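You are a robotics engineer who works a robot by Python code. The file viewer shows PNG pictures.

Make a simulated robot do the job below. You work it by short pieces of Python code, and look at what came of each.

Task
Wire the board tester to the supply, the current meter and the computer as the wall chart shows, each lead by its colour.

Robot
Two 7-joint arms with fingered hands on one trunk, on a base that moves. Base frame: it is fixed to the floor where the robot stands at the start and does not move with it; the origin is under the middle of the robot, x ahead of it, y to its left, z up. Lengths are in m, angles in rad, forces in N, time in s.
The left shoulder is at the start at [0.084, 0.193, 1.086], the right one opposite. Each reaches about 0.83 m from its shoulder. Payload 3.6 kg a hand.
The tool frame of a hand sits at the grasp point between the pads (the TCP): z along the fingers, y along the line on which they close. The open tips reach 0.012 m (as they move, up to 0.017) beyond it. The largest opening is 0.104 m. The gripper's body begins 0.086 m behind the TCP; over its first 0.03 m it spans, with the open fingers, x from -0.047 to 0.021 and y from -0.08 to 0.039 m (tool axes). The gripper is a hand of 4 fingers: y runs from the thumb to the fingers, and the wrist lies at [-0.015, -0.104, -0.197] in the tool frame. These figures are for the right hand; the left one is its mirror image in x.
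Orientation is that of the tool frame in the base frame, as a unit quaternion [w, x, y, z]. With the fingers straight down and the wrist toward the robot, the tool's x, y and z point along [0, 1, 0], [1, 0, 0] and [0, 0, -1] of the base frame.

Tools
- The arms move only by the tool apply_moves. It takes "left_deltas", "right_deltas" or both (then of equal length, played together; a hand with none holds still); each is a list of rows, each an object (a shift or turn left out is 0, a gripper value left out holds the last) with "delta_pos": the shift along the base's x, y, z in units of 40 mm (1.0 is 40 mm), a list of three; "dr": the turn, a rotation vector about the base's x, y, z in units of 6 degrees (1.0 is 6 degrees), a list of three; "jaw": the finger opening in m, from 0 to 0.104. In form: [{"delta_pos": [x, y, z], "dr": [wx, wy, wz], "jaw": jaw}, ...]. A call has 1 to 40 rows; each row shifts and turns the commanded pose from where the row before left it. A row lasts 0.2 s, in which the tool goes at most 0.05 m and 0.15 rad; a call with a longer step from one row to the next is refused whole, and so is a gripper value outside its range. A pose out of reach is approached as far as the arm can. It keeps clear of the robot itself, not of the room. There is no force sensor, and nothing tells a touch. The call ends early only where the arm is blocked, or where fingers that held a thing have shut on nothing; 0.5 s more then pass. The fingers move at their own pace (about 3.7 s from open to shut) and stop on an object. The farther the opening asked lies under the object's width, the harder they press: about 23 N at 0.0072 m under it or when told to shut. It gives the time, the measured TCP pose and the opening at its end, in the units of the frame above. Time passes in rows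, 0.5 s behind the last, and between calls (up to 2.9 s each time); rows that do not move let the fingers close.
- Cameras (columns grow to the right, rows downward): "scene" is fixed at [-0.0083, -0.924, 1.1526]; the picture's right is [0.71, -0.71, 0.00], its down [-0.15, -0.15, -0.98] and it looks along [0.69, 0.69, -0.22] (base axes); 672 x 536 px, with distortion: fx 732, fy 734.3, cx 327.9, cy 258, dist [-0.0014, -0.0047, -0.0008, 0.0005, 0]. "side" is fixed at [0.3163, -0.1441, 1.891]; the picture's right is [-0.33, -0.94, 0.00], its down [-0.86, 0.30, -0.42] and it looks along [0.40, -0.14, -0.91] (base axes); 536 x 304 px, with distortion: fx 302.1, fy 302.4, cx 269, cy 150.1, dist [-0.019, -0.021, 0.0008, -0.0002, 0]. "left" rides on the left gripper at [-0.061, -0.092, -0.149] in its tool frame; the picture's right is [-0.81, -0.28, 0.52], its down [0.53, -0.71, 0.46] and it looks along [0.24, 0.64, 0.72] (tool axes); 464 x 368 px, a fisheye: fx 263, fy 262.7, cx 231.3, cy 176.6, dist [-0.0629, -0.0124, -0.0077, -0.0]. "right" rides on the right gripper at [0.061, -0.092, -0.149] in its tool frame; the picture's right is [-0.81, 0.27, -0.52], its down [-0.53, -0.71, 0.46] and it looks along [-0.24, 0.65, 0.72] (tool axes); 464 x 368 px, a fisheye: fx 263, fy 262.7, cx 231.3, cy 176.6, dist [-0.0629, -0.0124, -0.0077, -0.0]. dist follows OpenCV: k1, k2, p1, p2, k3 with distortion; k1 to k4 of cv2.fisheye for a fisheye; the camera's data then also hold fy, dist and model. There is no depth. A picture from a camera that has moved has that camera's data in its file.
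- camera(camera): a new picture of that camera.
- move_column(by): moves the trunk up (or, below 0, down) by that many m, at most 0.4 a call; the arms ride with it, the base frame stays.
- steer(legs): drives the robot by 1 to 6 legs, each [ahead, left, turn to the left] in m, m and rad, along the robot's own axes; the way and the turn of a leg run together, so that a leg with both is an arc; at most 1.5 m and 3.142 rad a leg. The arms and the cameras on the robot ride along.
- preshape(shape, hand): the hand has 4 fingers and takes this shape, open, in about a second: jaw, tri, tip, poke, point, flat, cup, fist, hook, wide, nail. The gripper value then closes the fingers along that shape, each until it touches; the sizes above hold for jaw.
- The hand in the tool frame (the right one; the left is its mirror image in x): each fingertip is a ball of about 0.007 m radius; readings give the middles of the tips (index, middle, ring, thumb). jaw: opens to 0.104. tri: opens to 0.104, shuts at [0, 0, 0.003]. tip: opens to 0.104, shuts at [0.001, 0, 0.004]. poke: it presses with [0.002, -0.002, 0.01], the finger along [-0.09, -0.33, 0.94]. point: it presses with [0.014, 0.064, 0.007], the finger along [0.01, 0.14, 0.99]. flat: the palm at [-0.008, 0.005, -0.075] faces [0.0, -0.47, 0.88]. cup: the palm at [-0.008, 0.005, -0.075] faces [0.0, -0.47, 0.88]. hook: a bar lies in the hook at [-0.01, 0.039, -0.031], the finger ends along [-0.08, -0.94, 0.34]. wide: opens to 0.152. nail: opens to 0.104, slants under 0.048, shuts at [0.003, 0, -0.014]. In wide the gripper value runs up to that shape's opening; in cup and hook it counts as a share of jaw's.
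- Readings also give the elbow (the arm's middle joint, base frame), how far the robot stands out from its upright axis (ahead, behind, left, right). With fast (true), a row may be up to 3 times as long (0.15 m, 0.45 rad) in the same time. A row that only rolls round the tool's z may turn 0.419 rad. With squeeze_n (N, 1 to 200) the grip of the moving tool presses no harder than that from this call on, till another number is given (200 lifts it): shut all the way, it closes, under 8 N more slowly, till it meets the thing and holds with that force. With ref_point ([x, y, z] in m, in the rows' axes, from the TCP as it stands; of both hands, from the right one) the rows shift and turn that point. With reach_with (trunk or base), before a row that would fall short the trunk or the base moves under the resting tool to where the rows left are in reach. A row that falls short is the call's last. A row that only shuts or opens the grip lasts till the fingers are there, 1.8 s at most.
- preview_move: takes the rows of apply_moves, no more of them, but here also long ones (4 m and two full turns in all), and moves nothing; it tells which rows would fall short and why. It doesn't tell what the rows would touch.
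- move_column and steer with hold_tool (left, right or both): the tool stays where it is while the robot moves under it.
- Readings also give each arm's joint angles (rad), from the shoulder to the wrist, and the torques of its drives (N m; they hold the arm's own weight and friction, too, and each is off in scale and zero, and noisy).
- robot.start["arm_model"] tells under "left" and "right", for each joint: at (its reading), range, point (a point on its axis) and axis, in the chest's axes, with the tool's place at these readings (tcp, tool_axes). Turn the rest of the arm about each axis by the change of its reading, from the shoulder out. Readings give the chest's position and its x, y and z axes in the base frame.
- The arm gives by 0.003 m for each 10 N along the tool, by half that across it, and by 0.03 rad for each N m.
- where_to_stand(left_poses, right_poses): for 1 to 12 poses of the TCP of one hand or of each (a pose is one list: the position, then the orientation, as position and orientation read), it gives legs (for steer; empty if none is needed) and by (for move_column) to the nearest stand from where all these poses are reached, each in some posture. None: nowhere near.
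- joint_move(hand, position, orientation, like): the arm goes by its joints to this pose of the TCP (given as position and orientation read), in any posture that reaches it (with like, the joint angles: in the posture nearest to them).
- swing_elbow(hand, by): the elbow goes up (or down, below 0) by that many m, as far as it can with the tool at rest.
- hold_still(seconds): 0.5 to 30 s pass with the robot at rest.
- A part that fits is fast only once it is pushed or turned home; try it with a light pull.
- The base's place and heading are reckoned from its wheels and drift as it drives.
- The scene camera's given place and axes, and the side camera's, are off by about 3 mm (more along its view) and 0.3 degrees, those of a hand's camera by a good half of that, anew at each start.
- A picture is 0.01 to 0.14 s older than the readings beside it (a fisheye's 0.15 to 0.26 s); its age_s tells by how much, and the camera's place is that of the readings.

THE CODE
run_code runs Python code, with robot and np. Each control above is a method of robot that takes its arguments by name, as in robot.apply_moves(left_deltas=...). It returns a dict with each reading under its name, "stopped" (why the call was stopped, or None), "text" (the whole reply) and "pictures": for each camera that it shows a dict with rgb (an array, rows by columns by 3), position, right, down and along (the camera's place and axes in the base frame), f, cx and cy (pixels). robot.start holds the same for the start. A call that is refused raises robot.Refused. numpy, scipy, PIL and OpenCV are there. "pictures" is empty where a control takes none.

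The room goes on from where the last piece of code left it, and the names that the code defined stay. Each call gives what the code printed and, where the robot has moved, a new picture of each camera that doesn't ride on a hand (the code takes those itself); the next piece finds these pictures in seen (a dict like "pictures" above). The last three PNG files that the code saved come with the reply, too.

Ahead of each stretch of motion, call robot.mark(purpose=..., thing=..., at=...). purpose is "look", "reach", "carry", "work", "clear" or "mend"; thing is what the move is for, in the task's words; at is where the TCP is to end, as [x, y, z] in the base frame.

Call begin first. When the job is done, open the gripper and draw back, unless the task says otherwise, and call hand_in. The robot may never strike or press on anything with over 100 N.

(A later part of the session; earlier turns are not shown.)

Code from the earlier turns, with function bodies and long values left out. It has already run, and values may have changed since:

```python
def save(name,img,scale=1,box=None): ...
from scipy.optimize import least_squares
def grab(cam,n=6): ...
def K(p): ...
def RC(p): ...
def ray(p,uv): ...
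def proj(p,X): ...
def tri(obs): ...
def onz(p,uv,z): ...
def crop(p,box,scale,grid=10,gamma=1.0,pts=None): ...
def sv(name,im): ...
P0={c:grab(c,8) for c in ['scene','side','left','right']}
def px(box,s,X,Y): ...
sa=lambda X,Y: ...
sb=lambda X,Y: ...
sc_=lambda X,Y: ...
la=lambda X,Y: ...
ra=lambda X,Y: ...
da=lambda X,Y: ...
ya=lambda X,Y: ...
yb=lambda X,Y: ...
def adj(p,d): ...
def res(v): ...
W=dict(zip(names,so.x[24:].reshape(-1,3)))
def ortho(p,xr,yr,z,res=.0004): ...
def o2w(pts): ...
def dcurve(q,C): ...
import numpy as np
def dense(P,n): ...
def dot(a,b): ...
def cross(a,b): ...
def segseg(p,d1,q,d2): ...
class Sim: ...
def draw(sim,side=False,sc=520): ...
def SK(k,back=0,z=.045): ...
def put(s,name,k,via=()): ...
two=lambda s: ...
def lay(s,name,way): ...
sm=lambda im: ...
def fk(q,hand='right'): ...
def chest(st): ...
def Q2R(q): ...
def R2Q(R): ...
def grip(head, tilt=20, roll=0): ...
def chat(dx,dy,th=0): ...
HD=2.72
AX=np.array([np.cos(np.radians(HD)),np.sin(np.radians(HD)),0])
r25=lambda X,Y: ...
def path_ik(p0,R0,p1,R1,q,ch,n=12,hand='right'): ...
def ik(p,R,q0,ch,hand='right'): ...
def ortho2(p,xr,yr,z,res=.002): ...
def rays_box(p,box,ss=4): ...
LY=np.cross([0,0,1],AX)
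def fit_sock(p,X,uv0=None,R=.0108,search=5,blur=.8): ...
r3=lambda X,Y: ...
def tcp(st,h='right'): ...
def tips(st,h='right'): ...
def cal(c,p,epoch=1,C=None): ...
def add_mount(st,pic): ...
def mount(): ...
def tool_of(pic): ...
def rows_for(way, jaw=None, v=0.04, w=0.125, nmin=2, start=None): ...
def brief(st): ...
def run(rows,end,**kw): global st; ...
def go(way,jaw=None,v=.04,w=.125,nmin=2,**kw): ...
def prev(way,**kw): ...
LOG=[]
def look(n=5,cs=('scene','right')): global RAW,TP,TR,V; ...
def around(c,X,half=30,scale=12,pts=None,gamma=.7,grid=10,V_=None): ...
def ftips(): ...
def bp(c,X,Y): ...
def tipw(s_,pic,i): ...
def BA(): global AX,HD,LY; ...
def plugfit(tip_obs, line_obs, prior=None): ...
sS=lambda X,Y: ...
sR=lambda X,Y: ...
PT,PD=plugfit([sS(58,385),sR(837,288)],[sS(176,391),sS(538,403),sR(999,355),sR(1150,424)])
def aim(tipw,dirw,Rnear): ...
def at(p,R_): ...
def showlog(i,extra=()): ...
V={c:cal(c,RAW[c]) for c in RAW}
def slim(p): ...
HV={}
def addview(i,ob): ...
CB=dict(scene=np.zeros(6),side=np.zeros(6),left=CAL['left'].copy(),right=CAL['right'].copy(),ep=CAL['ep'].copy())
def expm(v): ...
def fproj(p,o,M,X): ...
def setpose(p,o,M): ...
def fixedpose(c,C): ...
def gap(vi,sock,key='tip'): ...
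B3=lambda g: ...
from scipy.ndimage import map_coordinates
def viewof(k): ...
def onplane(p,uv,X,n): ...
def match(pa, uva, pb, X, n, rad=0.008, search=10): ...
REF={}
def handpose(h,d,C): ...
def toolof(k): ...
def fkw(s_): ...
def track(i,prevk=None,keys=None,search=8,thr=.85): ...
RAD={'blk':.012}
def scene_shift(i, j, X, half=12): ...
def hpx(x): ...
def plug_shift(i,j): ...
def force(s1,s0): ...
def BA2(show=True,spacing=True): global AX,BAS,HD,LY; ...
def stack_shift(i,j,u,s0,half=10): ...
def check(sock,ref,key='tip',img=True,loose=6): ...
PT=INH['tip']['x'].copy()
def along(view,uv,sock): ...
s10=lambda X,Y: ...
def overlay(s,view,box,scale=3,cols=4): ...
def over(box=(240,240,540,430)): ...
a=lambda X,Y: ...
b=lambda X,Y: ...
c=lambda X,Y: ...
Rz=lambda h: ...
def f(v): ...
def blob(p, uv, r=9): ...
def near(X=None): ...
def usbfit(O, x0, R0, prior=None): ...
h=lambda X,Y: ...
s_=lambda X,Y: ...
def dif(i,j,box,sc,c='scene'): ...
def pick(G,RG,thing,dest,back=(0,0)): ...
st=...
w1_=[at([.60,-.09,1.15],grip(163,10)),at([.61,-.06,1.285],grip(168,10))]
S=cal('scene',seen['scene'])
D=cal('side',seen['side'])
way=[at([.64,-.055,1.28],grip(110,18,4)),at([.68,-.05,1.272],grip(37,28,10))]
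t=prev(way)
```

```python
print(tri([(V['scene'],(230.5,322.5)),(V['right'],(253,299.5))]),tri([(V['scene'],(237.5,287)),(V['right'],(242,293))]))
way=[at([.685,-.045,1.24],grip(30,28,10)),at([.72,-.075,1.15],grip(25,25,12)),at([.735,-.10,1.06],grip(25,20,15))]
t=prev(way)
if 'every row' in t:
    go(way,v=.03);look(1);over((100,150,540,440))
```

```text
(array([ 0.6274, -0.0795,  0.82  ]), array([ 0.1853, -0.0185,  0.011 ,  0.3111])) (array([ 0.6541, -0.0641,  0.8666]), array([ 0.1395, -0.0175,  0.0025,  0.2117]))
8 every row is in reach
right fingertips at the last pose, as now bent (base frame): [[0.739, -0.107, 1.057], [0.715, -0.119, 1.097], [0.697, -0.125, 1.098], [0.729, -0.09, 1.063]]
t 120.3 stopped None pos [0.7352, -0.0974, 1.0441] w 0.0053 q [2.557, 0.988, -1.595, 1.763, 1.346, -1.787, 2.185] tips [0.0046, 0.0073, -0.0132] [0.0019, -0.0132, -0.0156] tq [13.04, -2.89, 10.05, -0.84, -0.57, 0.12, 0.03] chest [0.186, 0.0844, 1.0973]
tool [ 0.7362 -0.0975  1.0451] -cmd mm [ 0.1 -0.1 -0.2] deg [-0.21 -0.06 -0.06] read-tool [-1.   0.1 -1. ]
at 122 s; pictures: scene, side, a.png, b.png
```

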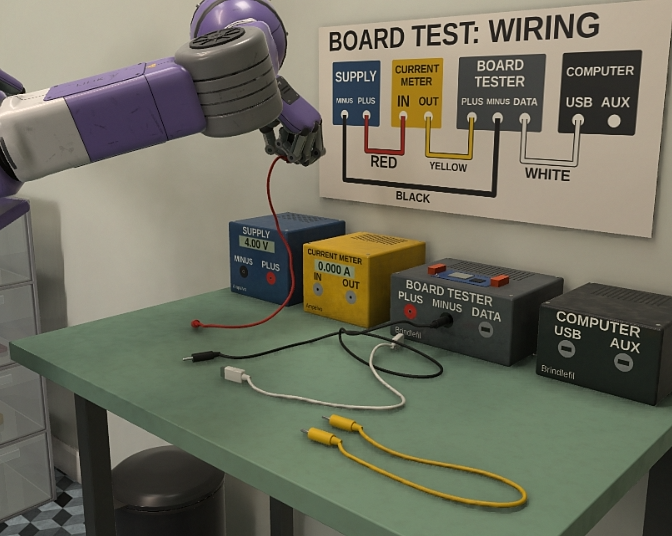

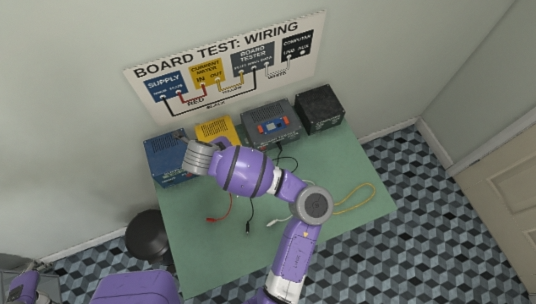

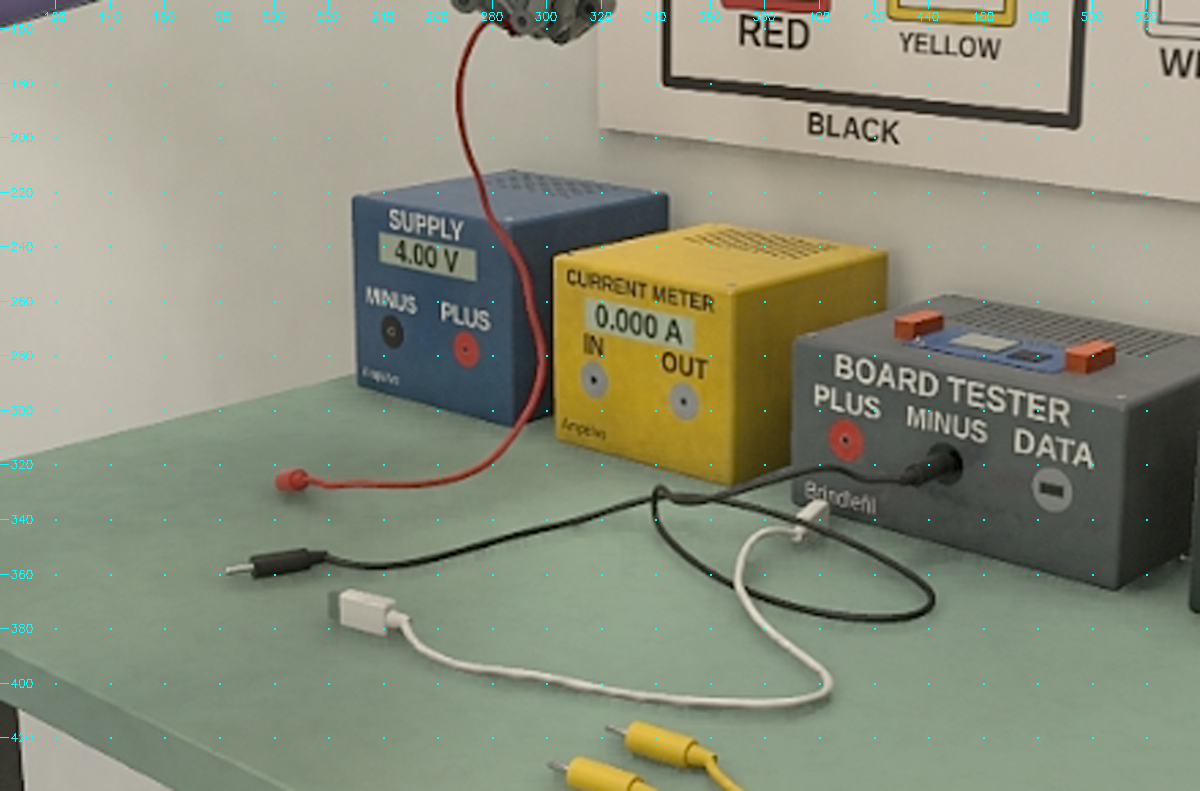

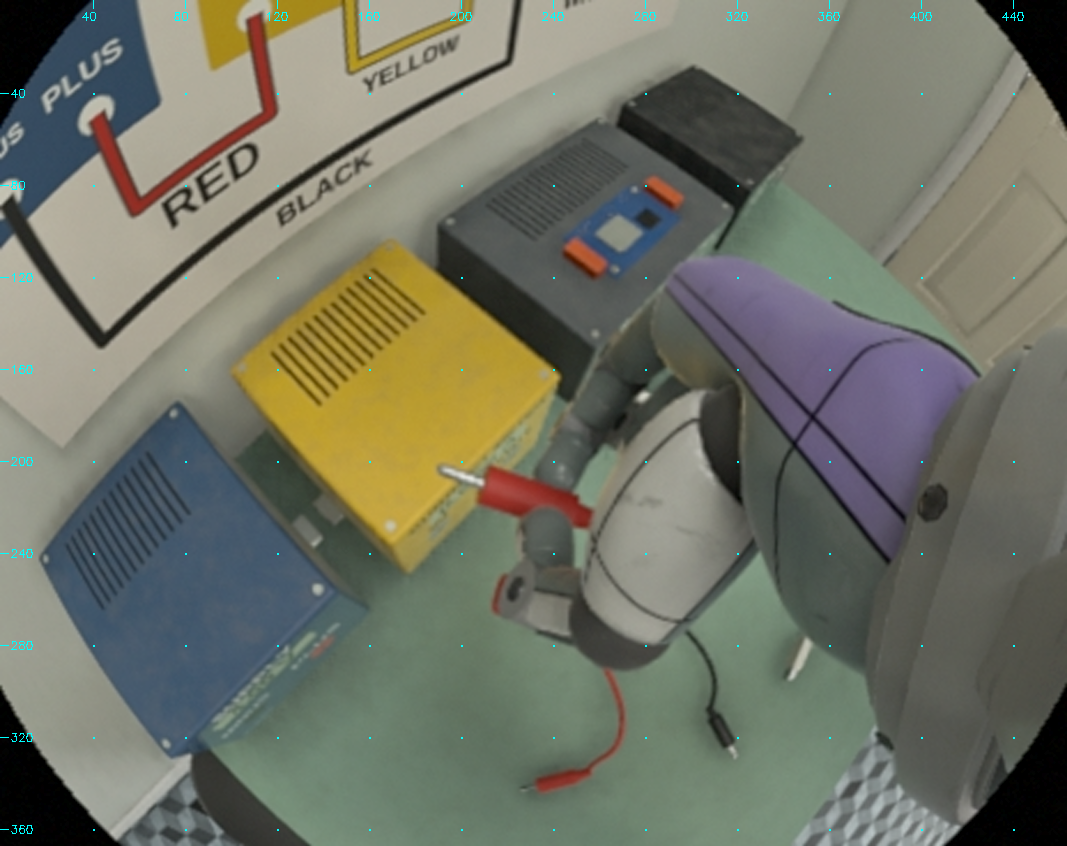

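```python
print(onz(V['right'],(225,343.5),.807),onz(V['right'],(257,334),.807))
way=[at([.735,-.135,.97],grip(42,14,6)),at([.71,-.14,.885],grip(58,10,0))]
t=prev(way+[at([.70,-.105,.846],grip(-1,10,25)),at([.765,-.101,.846],grip(-1,10,25))])
if 'every row' in t:
    go(way,v=.03);look();over((100,200,440,420));near()
```

```text
[ 0.621  -0.0073  0.807 ] [ 0.5944 -0.054   0.807 ]
18 every row is in reach
right fingertips at the last pose, as now bent (base frame): [[0.765, -0.109, 0.841], [0.745, -0.117, 0.884], [0.727, -0.117, 0.888], [0.763, -0.09, 0.851]]
t 127.7 stopped None pos [0.7102, -0.1408, 0.8688] w 0.0052 q [2.325, 1.253, -1.857, 2.079, 0.883, -1.33, 1.772] tips [0.0046, 0.0073, -0.0132] [0.0019, -0.0132, -0.0156] tq [10.73, -0.89, 10.44, 0.56, -0.7, 0.15, 0.0] chest [0.1861, 0.0844, 1.0968]
tool [ 0.7105 -0.1416  0.8687] -cmd mm [-1.  -0.2 -1.5] deg [-0.11 -0.14  0.01] read-tool [-0.3  0.8  0.1]
at 128 s; pictures: scene, side, a.png, b.png, c.png
```

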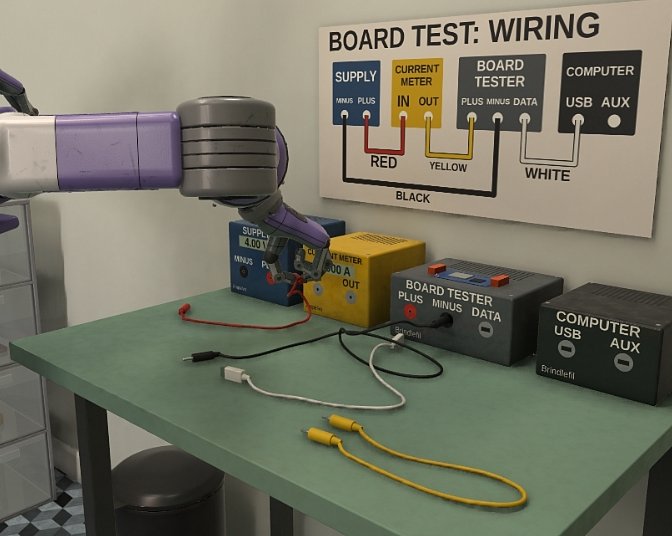

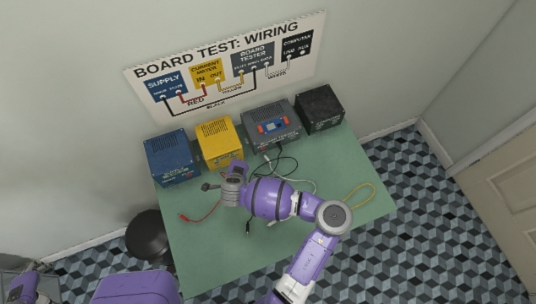

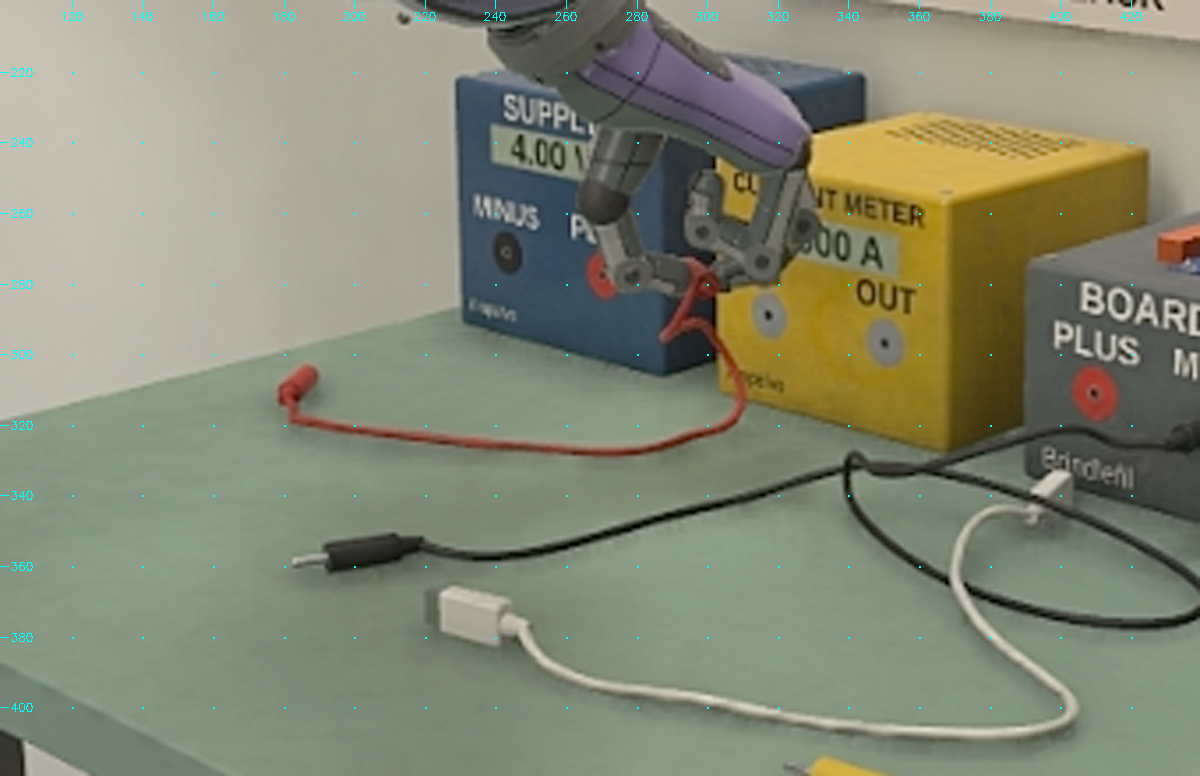

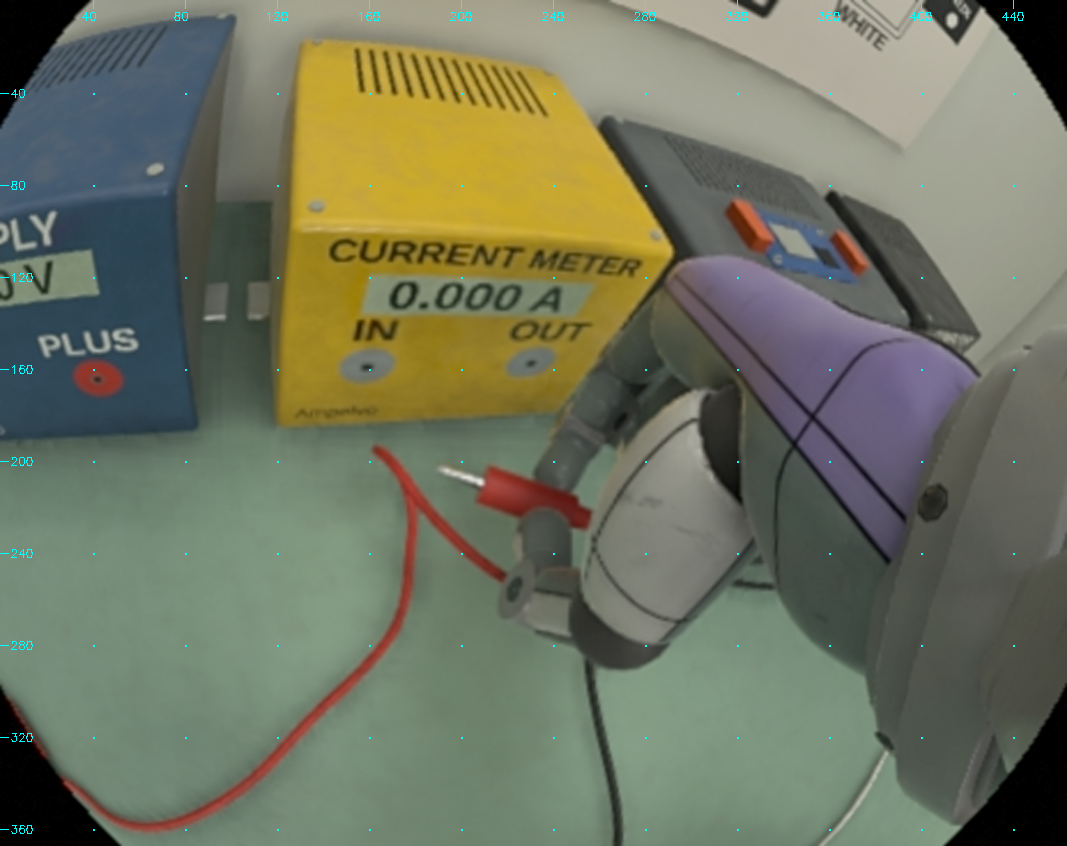

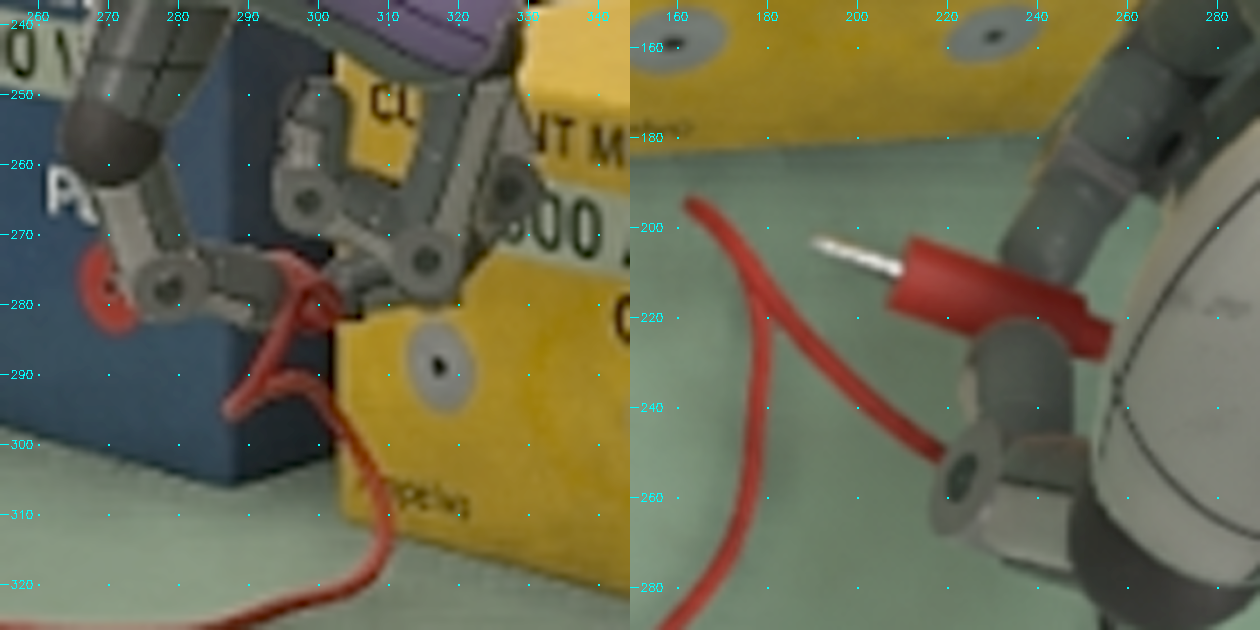

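```python
S8=cal('scene',grab('scene',10));print(len(LOG)-1)
T=TP+TR@PT
sv('a.png',np.hstack([crop(S8,(280,260,312,292),22,5,.6,proj(S8,T)),crop(V['right'],(180,180,260,260),8.8,10,.8)]))
sv('b.png',np.hstack([crop(V['right'],(0,0,300,130),4.5,20,.9)]))
sv('c.png',crop(LOG[-2][1]['right'],(0,90,270,340),4,20,.9))
```

```text
41
at 128 s; pictures: a.png, b.png, c.png
```

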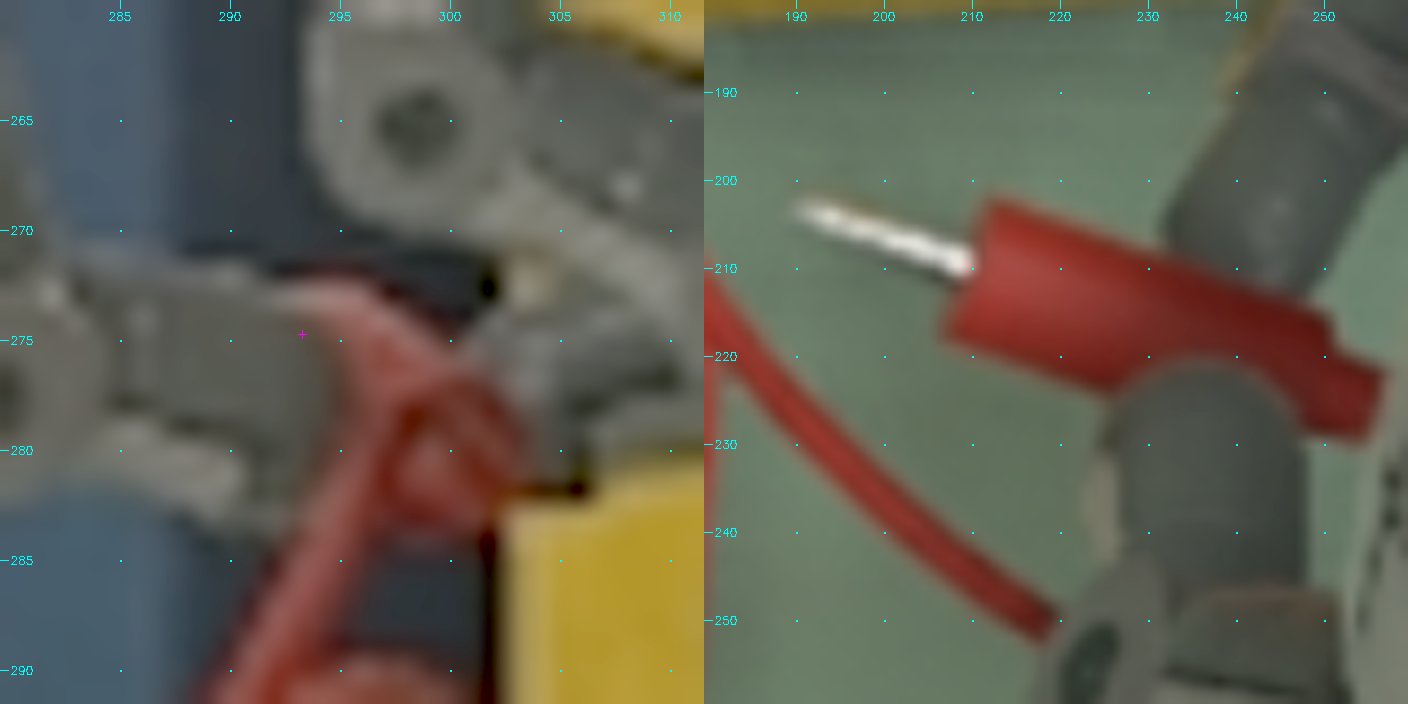

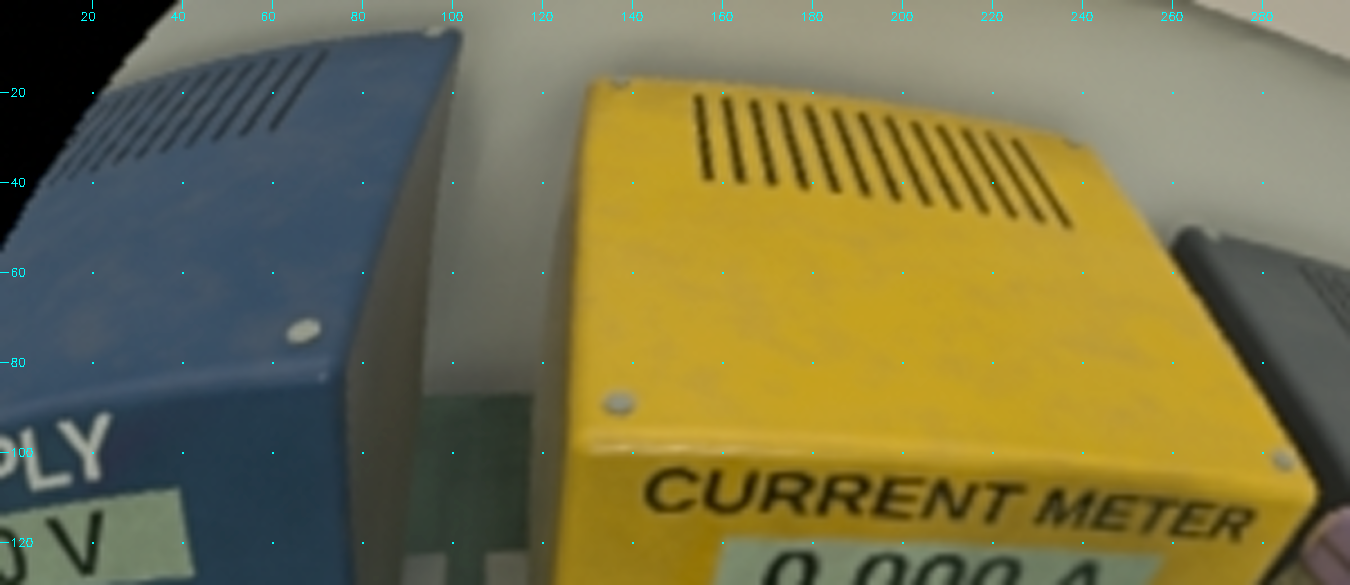

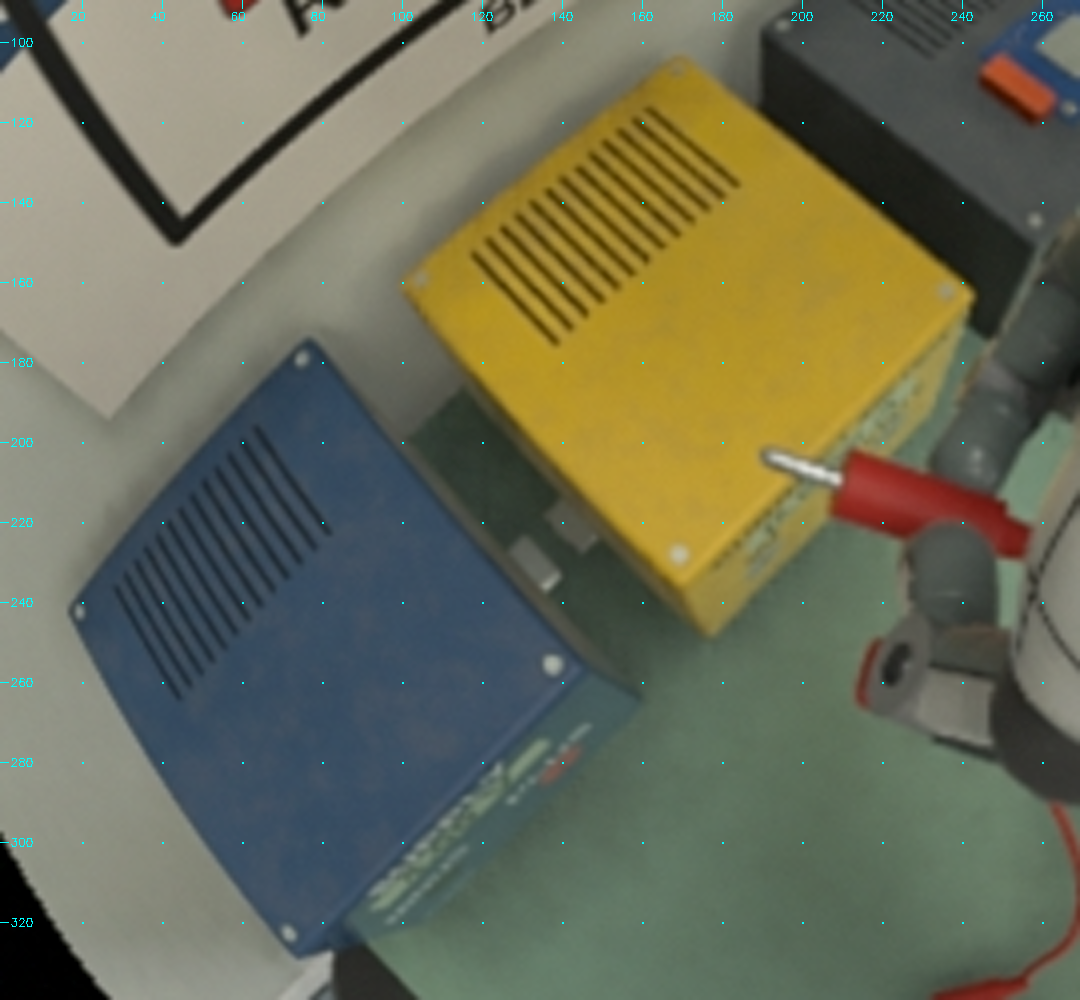

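```python
p40=cal('right',LOG[40][1]['right'])
F=dict(scr_m_fl=(169.3,228),scr_m_fr=(236,162),scr_m_bl=(104.3,158.7),scr_m_br=(168.8,105.7),scr_s_fr=(137.5,255.5),scr_s_br=(74.8,179),scr_s_fl=(71.5,323),scr_s_bl=(19,242),
 v_m_lf=(138.5,175.5),v_m_lb=(117.5,152.5),v_m_rf=(184,135.7),v_m_rb=(161.5,116),v_s_rf=(82,223),v_s_rb=(63.5,196),v_s_lf=(44,264),v_s_lb=(28,236.5))
ob=track(40,22,search=4);print(list(ob))
for k,uv in F.items():
    uv=np.array(uv,float)
    if k in('scr_m_fl','scr_s_fr'): uv=blob(p40,uv,4)
    if k not in W: W[k]=onz(p40,uv,.9165 if '_m_' in k else .9316)
    ob[k]=(uv,.25);REF[k]=40;RAD[k]=.0045 if k[0]=='s' else .008
addview(40,ob)
p=V['right'];ob={}
for k in ['s_plus','m_in','m_out']:
    uv,e=fit_sock(p,W[k]);ob[k]=(uv,.15)
for k,uv,r in[('scr_s_fr',(67,73),7),('scr_m_fl',(137,89),5),('scr_m_fr',(284.5,101.7),4)]: ob[k]=(blob(p,uv,r),.2)
addview(41,ob);BA2(False)
ob.update(track(41,40,['v_m_lf','v_m_lb','v_m_rf','v_m_rb','v_s_rf','v_s_rb'],search=4,thr=.8));print(list(ob));addview(41,ob)
for i,ks,ss in[(32,['scr_s_fr','scr_s_br','scr_s_fl','scr_s_bl','v_s_rf','v_s_rb','v_s_lf','v_s_lb','v_m_lf','v_m_lb','scr_m_fl'],['s_minus','s_plus'])]:
    print(LOG[i][0]['right_position']);ob=track(i,40,ks,search=3,thr=.8);pp=cal('right',LOG[i][1]['right'])
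    for k in ss: uv,e=fit_sock(pp,W[k]);ob[k]=(uv,.2);print(e)
    print(list(ob));addview(i,ob)
BA2(True)
for v in (11,12,13,14,15): gap(v,'t_minus')
```

```text
['blk', 'chip_f', 'chip_r', 'scr_t_fl', 'scr_t_fr']
['s_plus', 'm_in', 'm_out', 'scr_s_fr', 'scr_m_fl', 'scr_m_fr', 'v_m_lf', 'v_m_lb', 'v_m_rf', 'v_m_rb', 'v_s_rf', 'v_s_rb']
[0.6857, -0.0682, 0.9856]
0.04065415572925394
0.03533838705172977
['scr_s_fr', 'scr_s_fl', 'v_s_rf', 'v_s_rb', 'v_s_lf', 'v_s_lb', 'v_m_lf', 'v_m_lb', 's_minus', 's_plus']
scene rms 0.22; side rms 0.44; l0 rms 0.23; r0 rms 0.30; r1 rms 0.32; l1 rms 0.21; 0 rms 0.18; 8 rms 0.34; 4 rms 0.18; 7 rms 0.28; 9 rms 0.07; 10 rms 0.10; 11 rms 0.08; 12 rms 0.06; 13 rms 0.06; 14 rms 0.06; 15 rms 0.07; 16 rms 0.07; 17 rms 0.06; 18 rms 0.07; 19 rms 0.19; 22 rms 0.14; 23 rms 0.11; 24 rms 0.22; 26 rms 0.03; 29 rms 0.07; 30 rms 0.06; 40 rms 0.13; 41 rms 0.71; 32 rms 0.08; tip [-0.2  0. ]; pip [-0.  0.]; pip [0.1 0.1]; pip [ 0.2 -0.3]; pip [-0.4  0.1]; dip [-0.  0.]; dip [0.1 0.1]; dip [ 0.2 -0.3]; dip [-0.4  0.1]; rpip [ 0.2 -0. ]; rpip [-0.6  0.1]; rpip [ 0.5 -0.2]; rpip [-0.1  0.1]; th1 [ 0.3 -0.1]; ix1 [0.3 0.4]; th0 [-0.1 -0.2]; 
rms 0.8130066272230978 chi2 826.2247198858463 HD 2.799268208377393 {'scene': array([ 0.0018,  0.0023, -0.0025,  0.0006,  0.0007,  0.0022]), 'side': array([ 0.0005, -0.0005,  0.0011, -0.0006, -0.0042, -0.0024]), 'left': array([-0.0004, -0.0002,  0.0019,  0.0006,  0.0021,  0.0039]), 'right': array([-0.0018, -0.    , -0.002 , -0.0051, -0.0062, -0.0013]), 'ep': array([0.0005, 0.0011, 0.0018])}
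socket-tip (ahead,left,up) mm [-0.21  0.91  0.83] sd [0.24 0.54 0.72]
socket-tip (ahead,left,up) mm [-1.51  0.7  -0.42] sd [0.25 0.54 0.73]
socket-tip (ahead,left,up) mm [ 2.13 -0.34 -0.66] sd [0.24 0.54 0.73]
socket-tip (ahead,left,up) mm [-2.64 -0.32 -1.76] sd [0.25 0.54 0.73]
socket-tip (ahead,left,up) mm [-11.88   0.24  -1.22] sd [0.25 0.54 0.73]
at 128 s; pictures: none, as the robot has not moved
```

```python
def resid(i,drop=1.0):
    pv=viewof(i);o={}
    for k,(uv,s) in list(HV[i]['ob'].items()):
        e=proj(pv,W[k])-uv;o[k]=np.round(e,1).tolist()
        if np.linalg.norm(e)>drop: del HV[i]['ob'][k]
    return o
print(resid(41));BA2(False);print(resid(41,9))
def body_edges(p,col,tipguess=(190,202),rearguess=(250,222)):
    # the body's two long edges and its front face in the hand picture
    I=p['rgb'].astype(float)+4
    m={'red':(I[...,0]-I[...,1])/(I[...,0]+I[...,1]),'yellow':(I[...,0]-I[...,2])/(I[...,0]+I[...,2]),'black':-np.log(I.mean(2))}[col]
    a=np.array(tipguess,float);d=np.array(rearguess)-a;d/=np.linalg.norm(d);n=np.array([-d[1],d[0]]);out=[]
    for sg,ss in((-1,np.arange(24,42,1.)),(1,np.arange(24,37,1.))):
        P=[]
        for s in ss:
            t=np.arange(4,13,.1);Q=a+s*d+np.outer(sg*t,n);C=np.stack([map_coordinates(I[...,k],[Q[:,1],Q[:,0]],order=3) for k in range(3)],1)
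            e=C[:12].mean(0)-C[-12:].mean(0);f=(C-C[-12:].mean(0))@e/(e@e);k=np.argmax(f<.5);P.append(Q[k])
        out.append(np.array(P))
    return out
E=body_edges(V['right'],'red')
def axisfit(tipuv,E,sc,x0=None,d0=None,show=True,pinch=None):
    # tool-frame axis from the hand picture (tip, edges) and scene notes sc=[(view,tool pose,uv,dist behind the tip,offset up,sigma)]
    o,M,pt,Rt=handpose(HV['r1'],HV['r1']['d'],CB);pv=setpose(P0['right'],o,M);oc=Rt.T@(o-pt)
    D=[np.array([Rt.T@ray(pv,u)[1] for u in e]) for e in E];x0=PT if x0 is None else x0;d0=PD if d0 is None else d0
    m=np.array(st['right_fingertips'])[[0,3]].mean(0) if pinch is None else pinch
    def un(v): d=d0+[0,v[3],v[4]];return v[:3],d/np.linalg.norm(d)
    def f(v):
        x,d=un(v);r=[(hpx(x)[0]-tipuv)/.35]
        for Dk in D:
            c=np.cross(Dk,d);c/=np.linalg.norm(c,axis=1)[:,None];r.append((abs(c@(x-oc))-v[5])/.0005)
        for vw,(tp,tr),uv,s,up,sg in sc: r.append((proj(vw,tp+tr@(x-s*d)-up*np.array(vw['down']))-uv)/sg)
        e=(x-m)-d*((x-m)@d);r.append(e/.0012);r.append([(v[5]-.0055)/.0003,v[4]/.15]);return np.concatenate(r)
    r=least_squares(f,np.r_[x0,0,0,.0055],x_scale=[.001]*3+[.03,.03,.001]);x,d=un(r.x);sd=np.sqrt(np.diag(np.linalg.inv(r.jac.T@r.jac)))
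    if show: print('PT',np.round(x*1e3,2),'PD',np.round(d,3),'R',round(r.x[5]*1e3,2),'sd',np.round(sd*[1e3,1e3,1e3,57,57,1e3],2),'stick',round((x-m)@d*1e3,1),'res',np.round(r.fun[:2],1),np.round(r.fun[2+len(E[0])+len(E[1]):],1))
    return x,d
SC=[(S8,toolof(41),np.array([299.5,279.7]),.0417,0,np.array([.6,.5])),(S8,toolof(41),np.array([295,272.3]),.014,.0053,np.array([2,.3]))]
PT1,PD1=axisfit(np.array([189.3,202.8]),E,SC)
sv('a.png',crop(V['right'],(180,180,260,260),10,10,.8,np.vstack(E+[hpx(PT1-np.outer([0,.014,.0417],PD1))])))
```

```text
{'s_plus': [-0.1, -0.0], 'm_in': [0.0, -0.2], 'm_out': [0.2, -0.1], 'scr_s_fr': [-0.1, -0.1], 'scr_m_fl': [0.0, 0.0], 'scr_m_fr': [-2.3, 2.6], 'v_m_lf': [0.0, -0.0], 'v_m_lb': [0.1, 0.1], 'v_m_rf': [0.2, 0.0], 'v_m_rb': [-0.0, -0.0], 'v_s_rf': [-0.1, -0.0], 'v_s_rb': [0.1, -0.0]}
{'s_plus': [-0.0, -0.1], 'm_in': [-0.0, -0.1], 'm_out': [0.0, 0.0], 'scr_s_fr': [-0.0, 0.0], 'scr_m_fl': [0.0, 0.0], 'v_m_lf': [-0.0, 0.0], 'v_m_lb': [0.1, 0.1], 'v_m_rf': [0.1, 0.0], 'v_m_rb': [-0.1, -0.0], 'v_s_rf': [-0.1, -0.0], 'v_s_rb': [0.1, -0.0]}
PT [35.38 -6.29 -6.59] PD [ 0.973 -0.109  0.205] R 5.68 sd [0.26 0.52 0.78 1.15 1.72 0.09] stick 33.2 res [ 0.1 -0.1] [-0.  -0.4 -0.4 -0.2 -0.1  0.2  0.8  0.6  0.4]
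at 128 s; pictures: a.png
```

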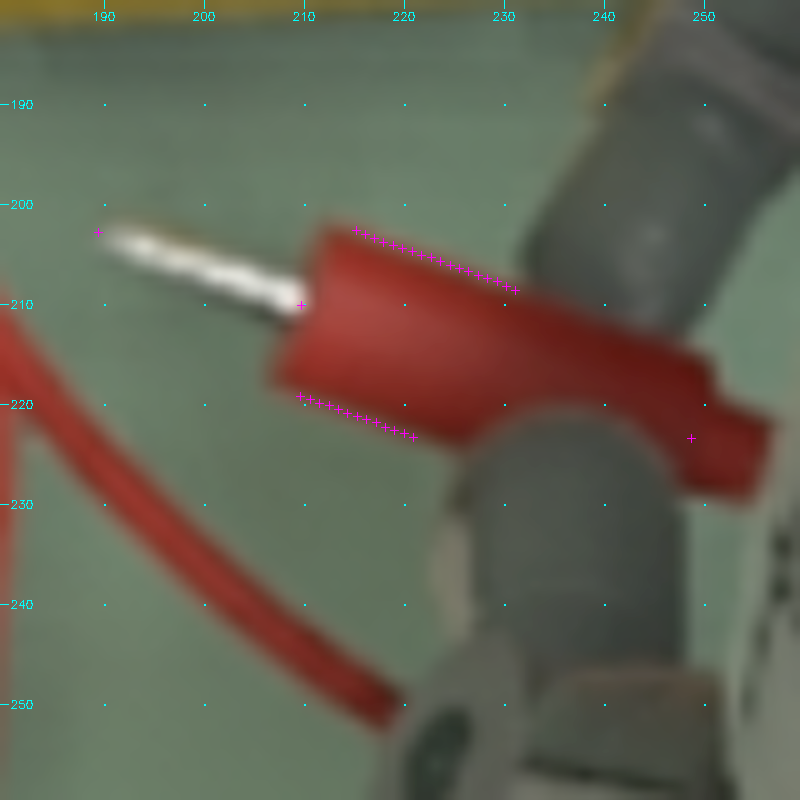

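```python
PT_black,PD_black=PT.copy(),PD.copy();PT,PD=PT1,PD1
pre=aim(W['m_in']-.04*AX,AX,grip(HD-6,12,25))
way=[at([.69,-.122,.862],grip(28,11,13)),pre]
t=prev(way+[(pre[0]+.065*AX,None)])
if 'every row' in t:
    go(way,squeeze_n=10);look(8);over((100,200,440,420));T=TP+TR@PT
    sv('c.png',np.hstack([around('scene',T,22,15,np.array([T,T-.014*AX]),.6,5),crop(V['right'],(150,150,290,290),660/140,20,.8)[:660]]))
```

```text
13 every row is in reach
right fingertips at the last pose, as now bent (base frame): [[0.778, -0.11, 0.841], [0.758, -0.117, 0.884], [0.74, -0.116, 0.888], [0.777, -0.091, 0.85]]
t 130.2 stopped None pos [0.7135, -0.1009, 0.8308] w 0.0053 q [2.192, 1.0, -1.73, 1.768, 1.34, -1.569, 2.712] tips [0.0046, 0.0073, -0.0132] [0.0035, -0.0127, -0.0149] tq [13.5, -0.6, 10.24, 0.57, -0.38, -0.11, 0.01] chest [0.1853, 0.0847, 1.096]
tool [ 0.7134 -0.1017  0.8318] -cmd mm [ 0.7 -1.   0.5] deg [-0.14 -0.18  0.  ] read-tool [ 0.1  0.8 -1. ]
at 130 s; pictures: scene, side, a.png, b.png, c.png
```

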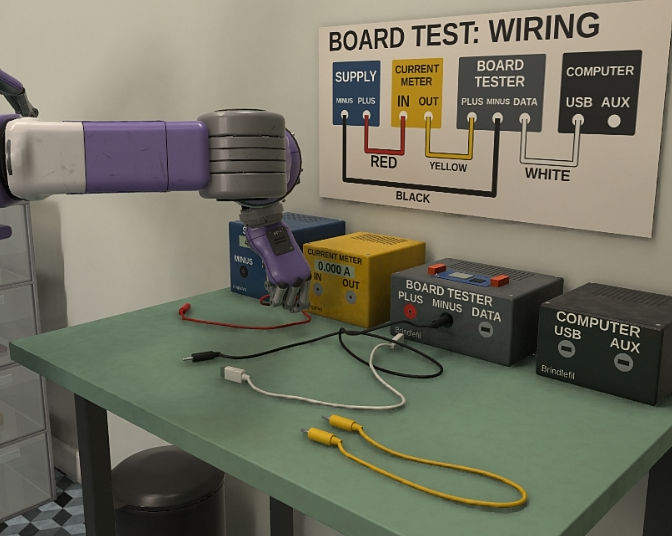

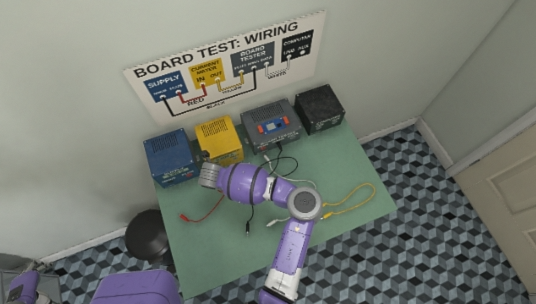

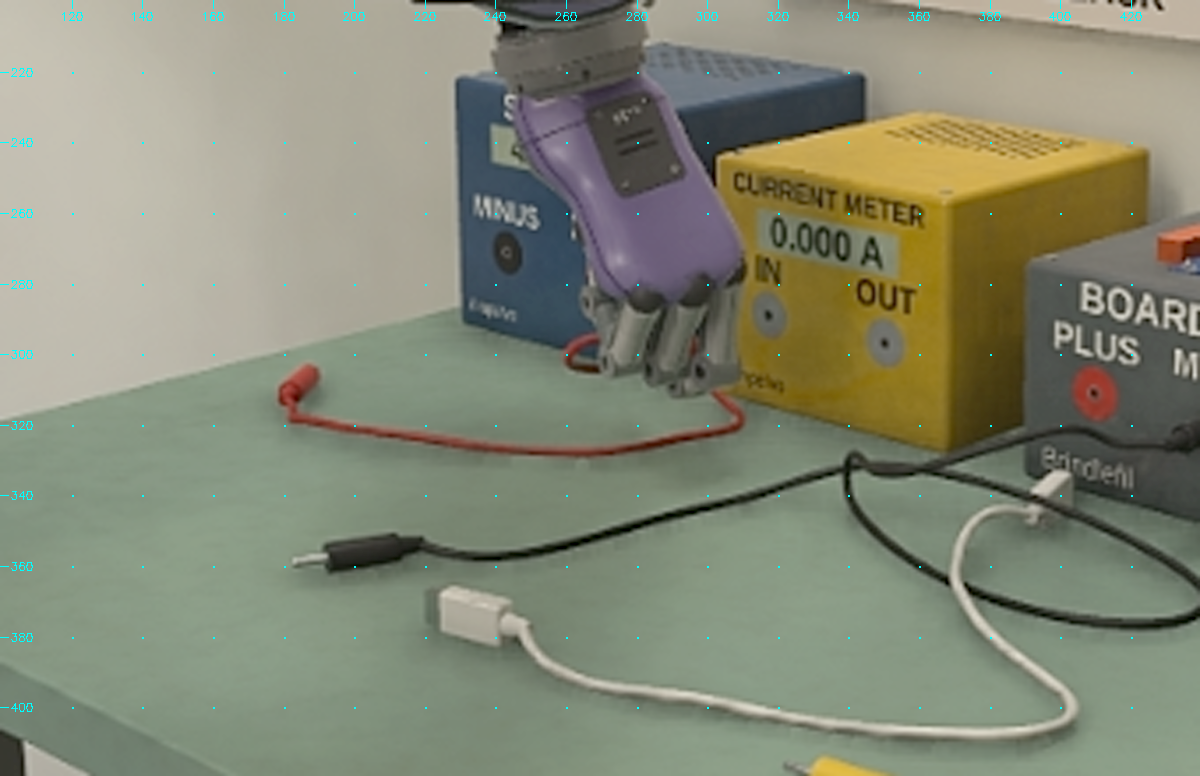

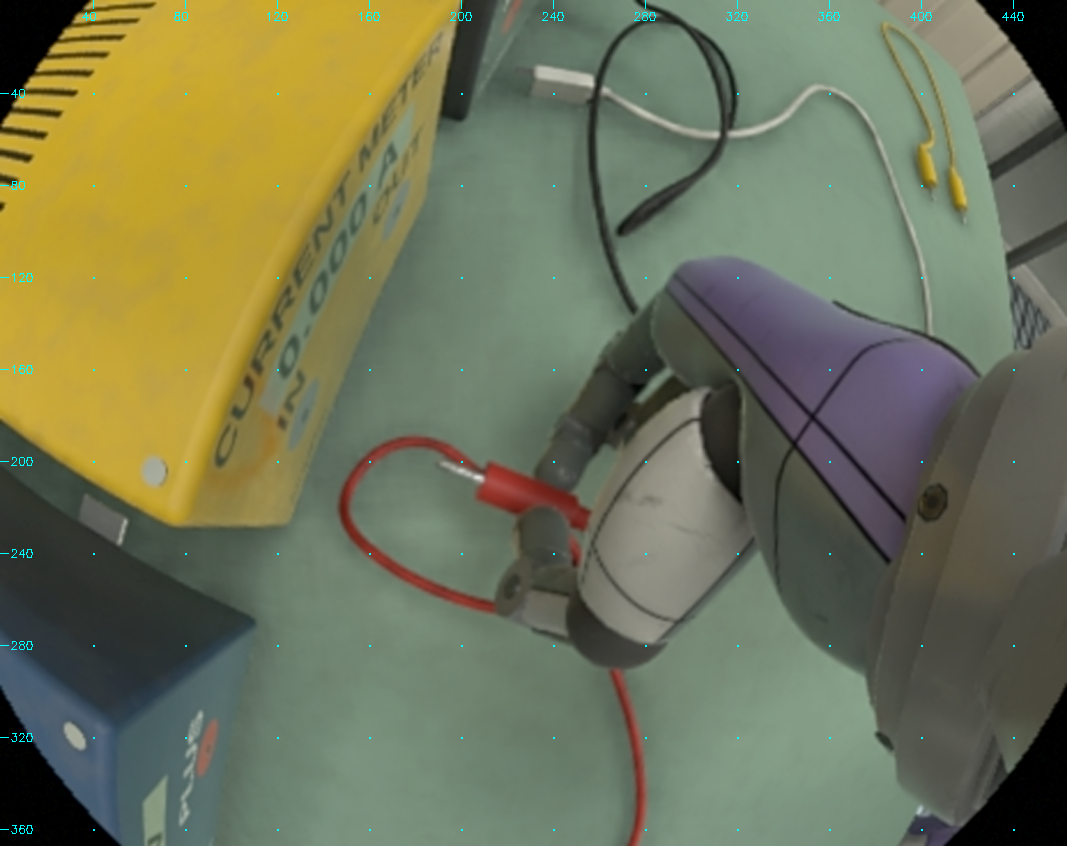

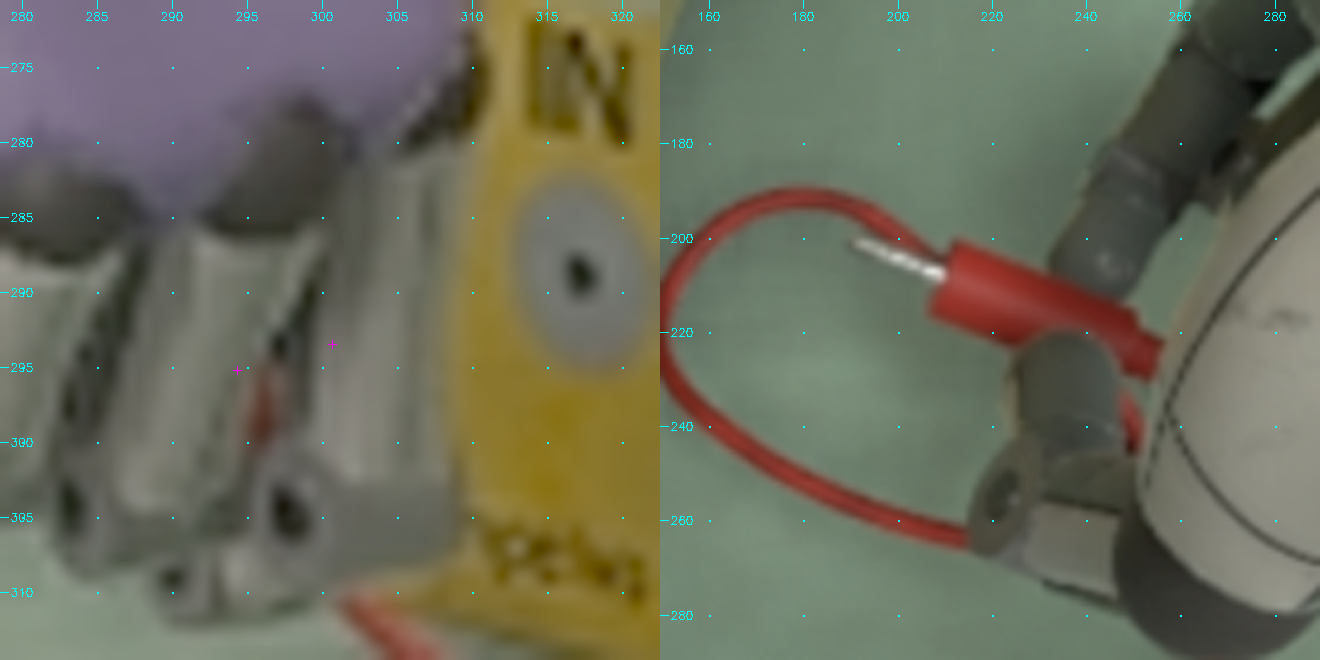

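```python
i=len(LOG)-1;p=V['right'];ob={}
for k in ['s_plus','m_in','m_out']:
    uv,e=fit_sock(p,W[k]);print(k,uv,e);ob[k]=(uv,.3)
for k,uv,r in[('scr_s_fr',(32,319),10),('scr_m_fl',(66.5,204),11)]: ob[k]=(blob(p,uv,r),.2)
ob.update(track(i,40,['v_m_rf','v_m_lf','scr_m_fr'],search=5,thr=.8));print(list(ob));addview(i,ob);BA2(False);print(resid(i));print(toolof(i)[0]-TP)
plug_shift(41,i)
sv('a.png',np.hstack([crop(p,(115,150,215,230),9,10,.8,np.array([ob['m_in'][0]])),crop(p,(180,180,260,260),9,10,.8)]))
E2=body_edges(p,'red',(190.3,200.8),(250,222))
PT2,PD2=axisfit(np.array([190,201.0]),E2,SC)
tp,tr=toolof(i);print(np.round(np.array([AX,LY,[0,0,1]])@(W['m_in']-tp-tr@PT2)*1e3,2),np.degrees(np.array([AX,LY,[0,0,1]])@tr@PD2))
```

```text
s_plus [ 89.626  324.8665] 0.06421566972511096
m_in [131.8767 179.6548] 0.11395656935629014
m_out [171.7149  91.1166] 0.1941500253708075
['s_plus', 'm_in', 'm_out', 'scr_s_fr', 'scr_m_fl']
{'s_plus': [0.4, 0.1], 'm_in': [-0.2, 0.3], 'm_out': [-0.2, -0.3], 'scr_s_fr': [0.1, -0.0], 'scr_m_fl': [-0.0, 0.0]}
[-0.0011  0.001  -0.001 ]
plug shift px [ 0.08 -1.37] corr 0.95
PT [35.25 -4.72 -6.52] PD [ 0.975 -0.074  0.21 ] R 5.68 sd [0.26 0.53 0.78 1.15 1.69 0.09] stick 32.1 res [ 0.1 -0.2] [ 0.1 -0.4 -0.1 -0.1 -0.1  0.3  0.7  0.6  0. ]
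[40.83  0.97  0.96] [57.2693 -1.5171 -0.858 ]
at 130 s; pictures: a.png
```

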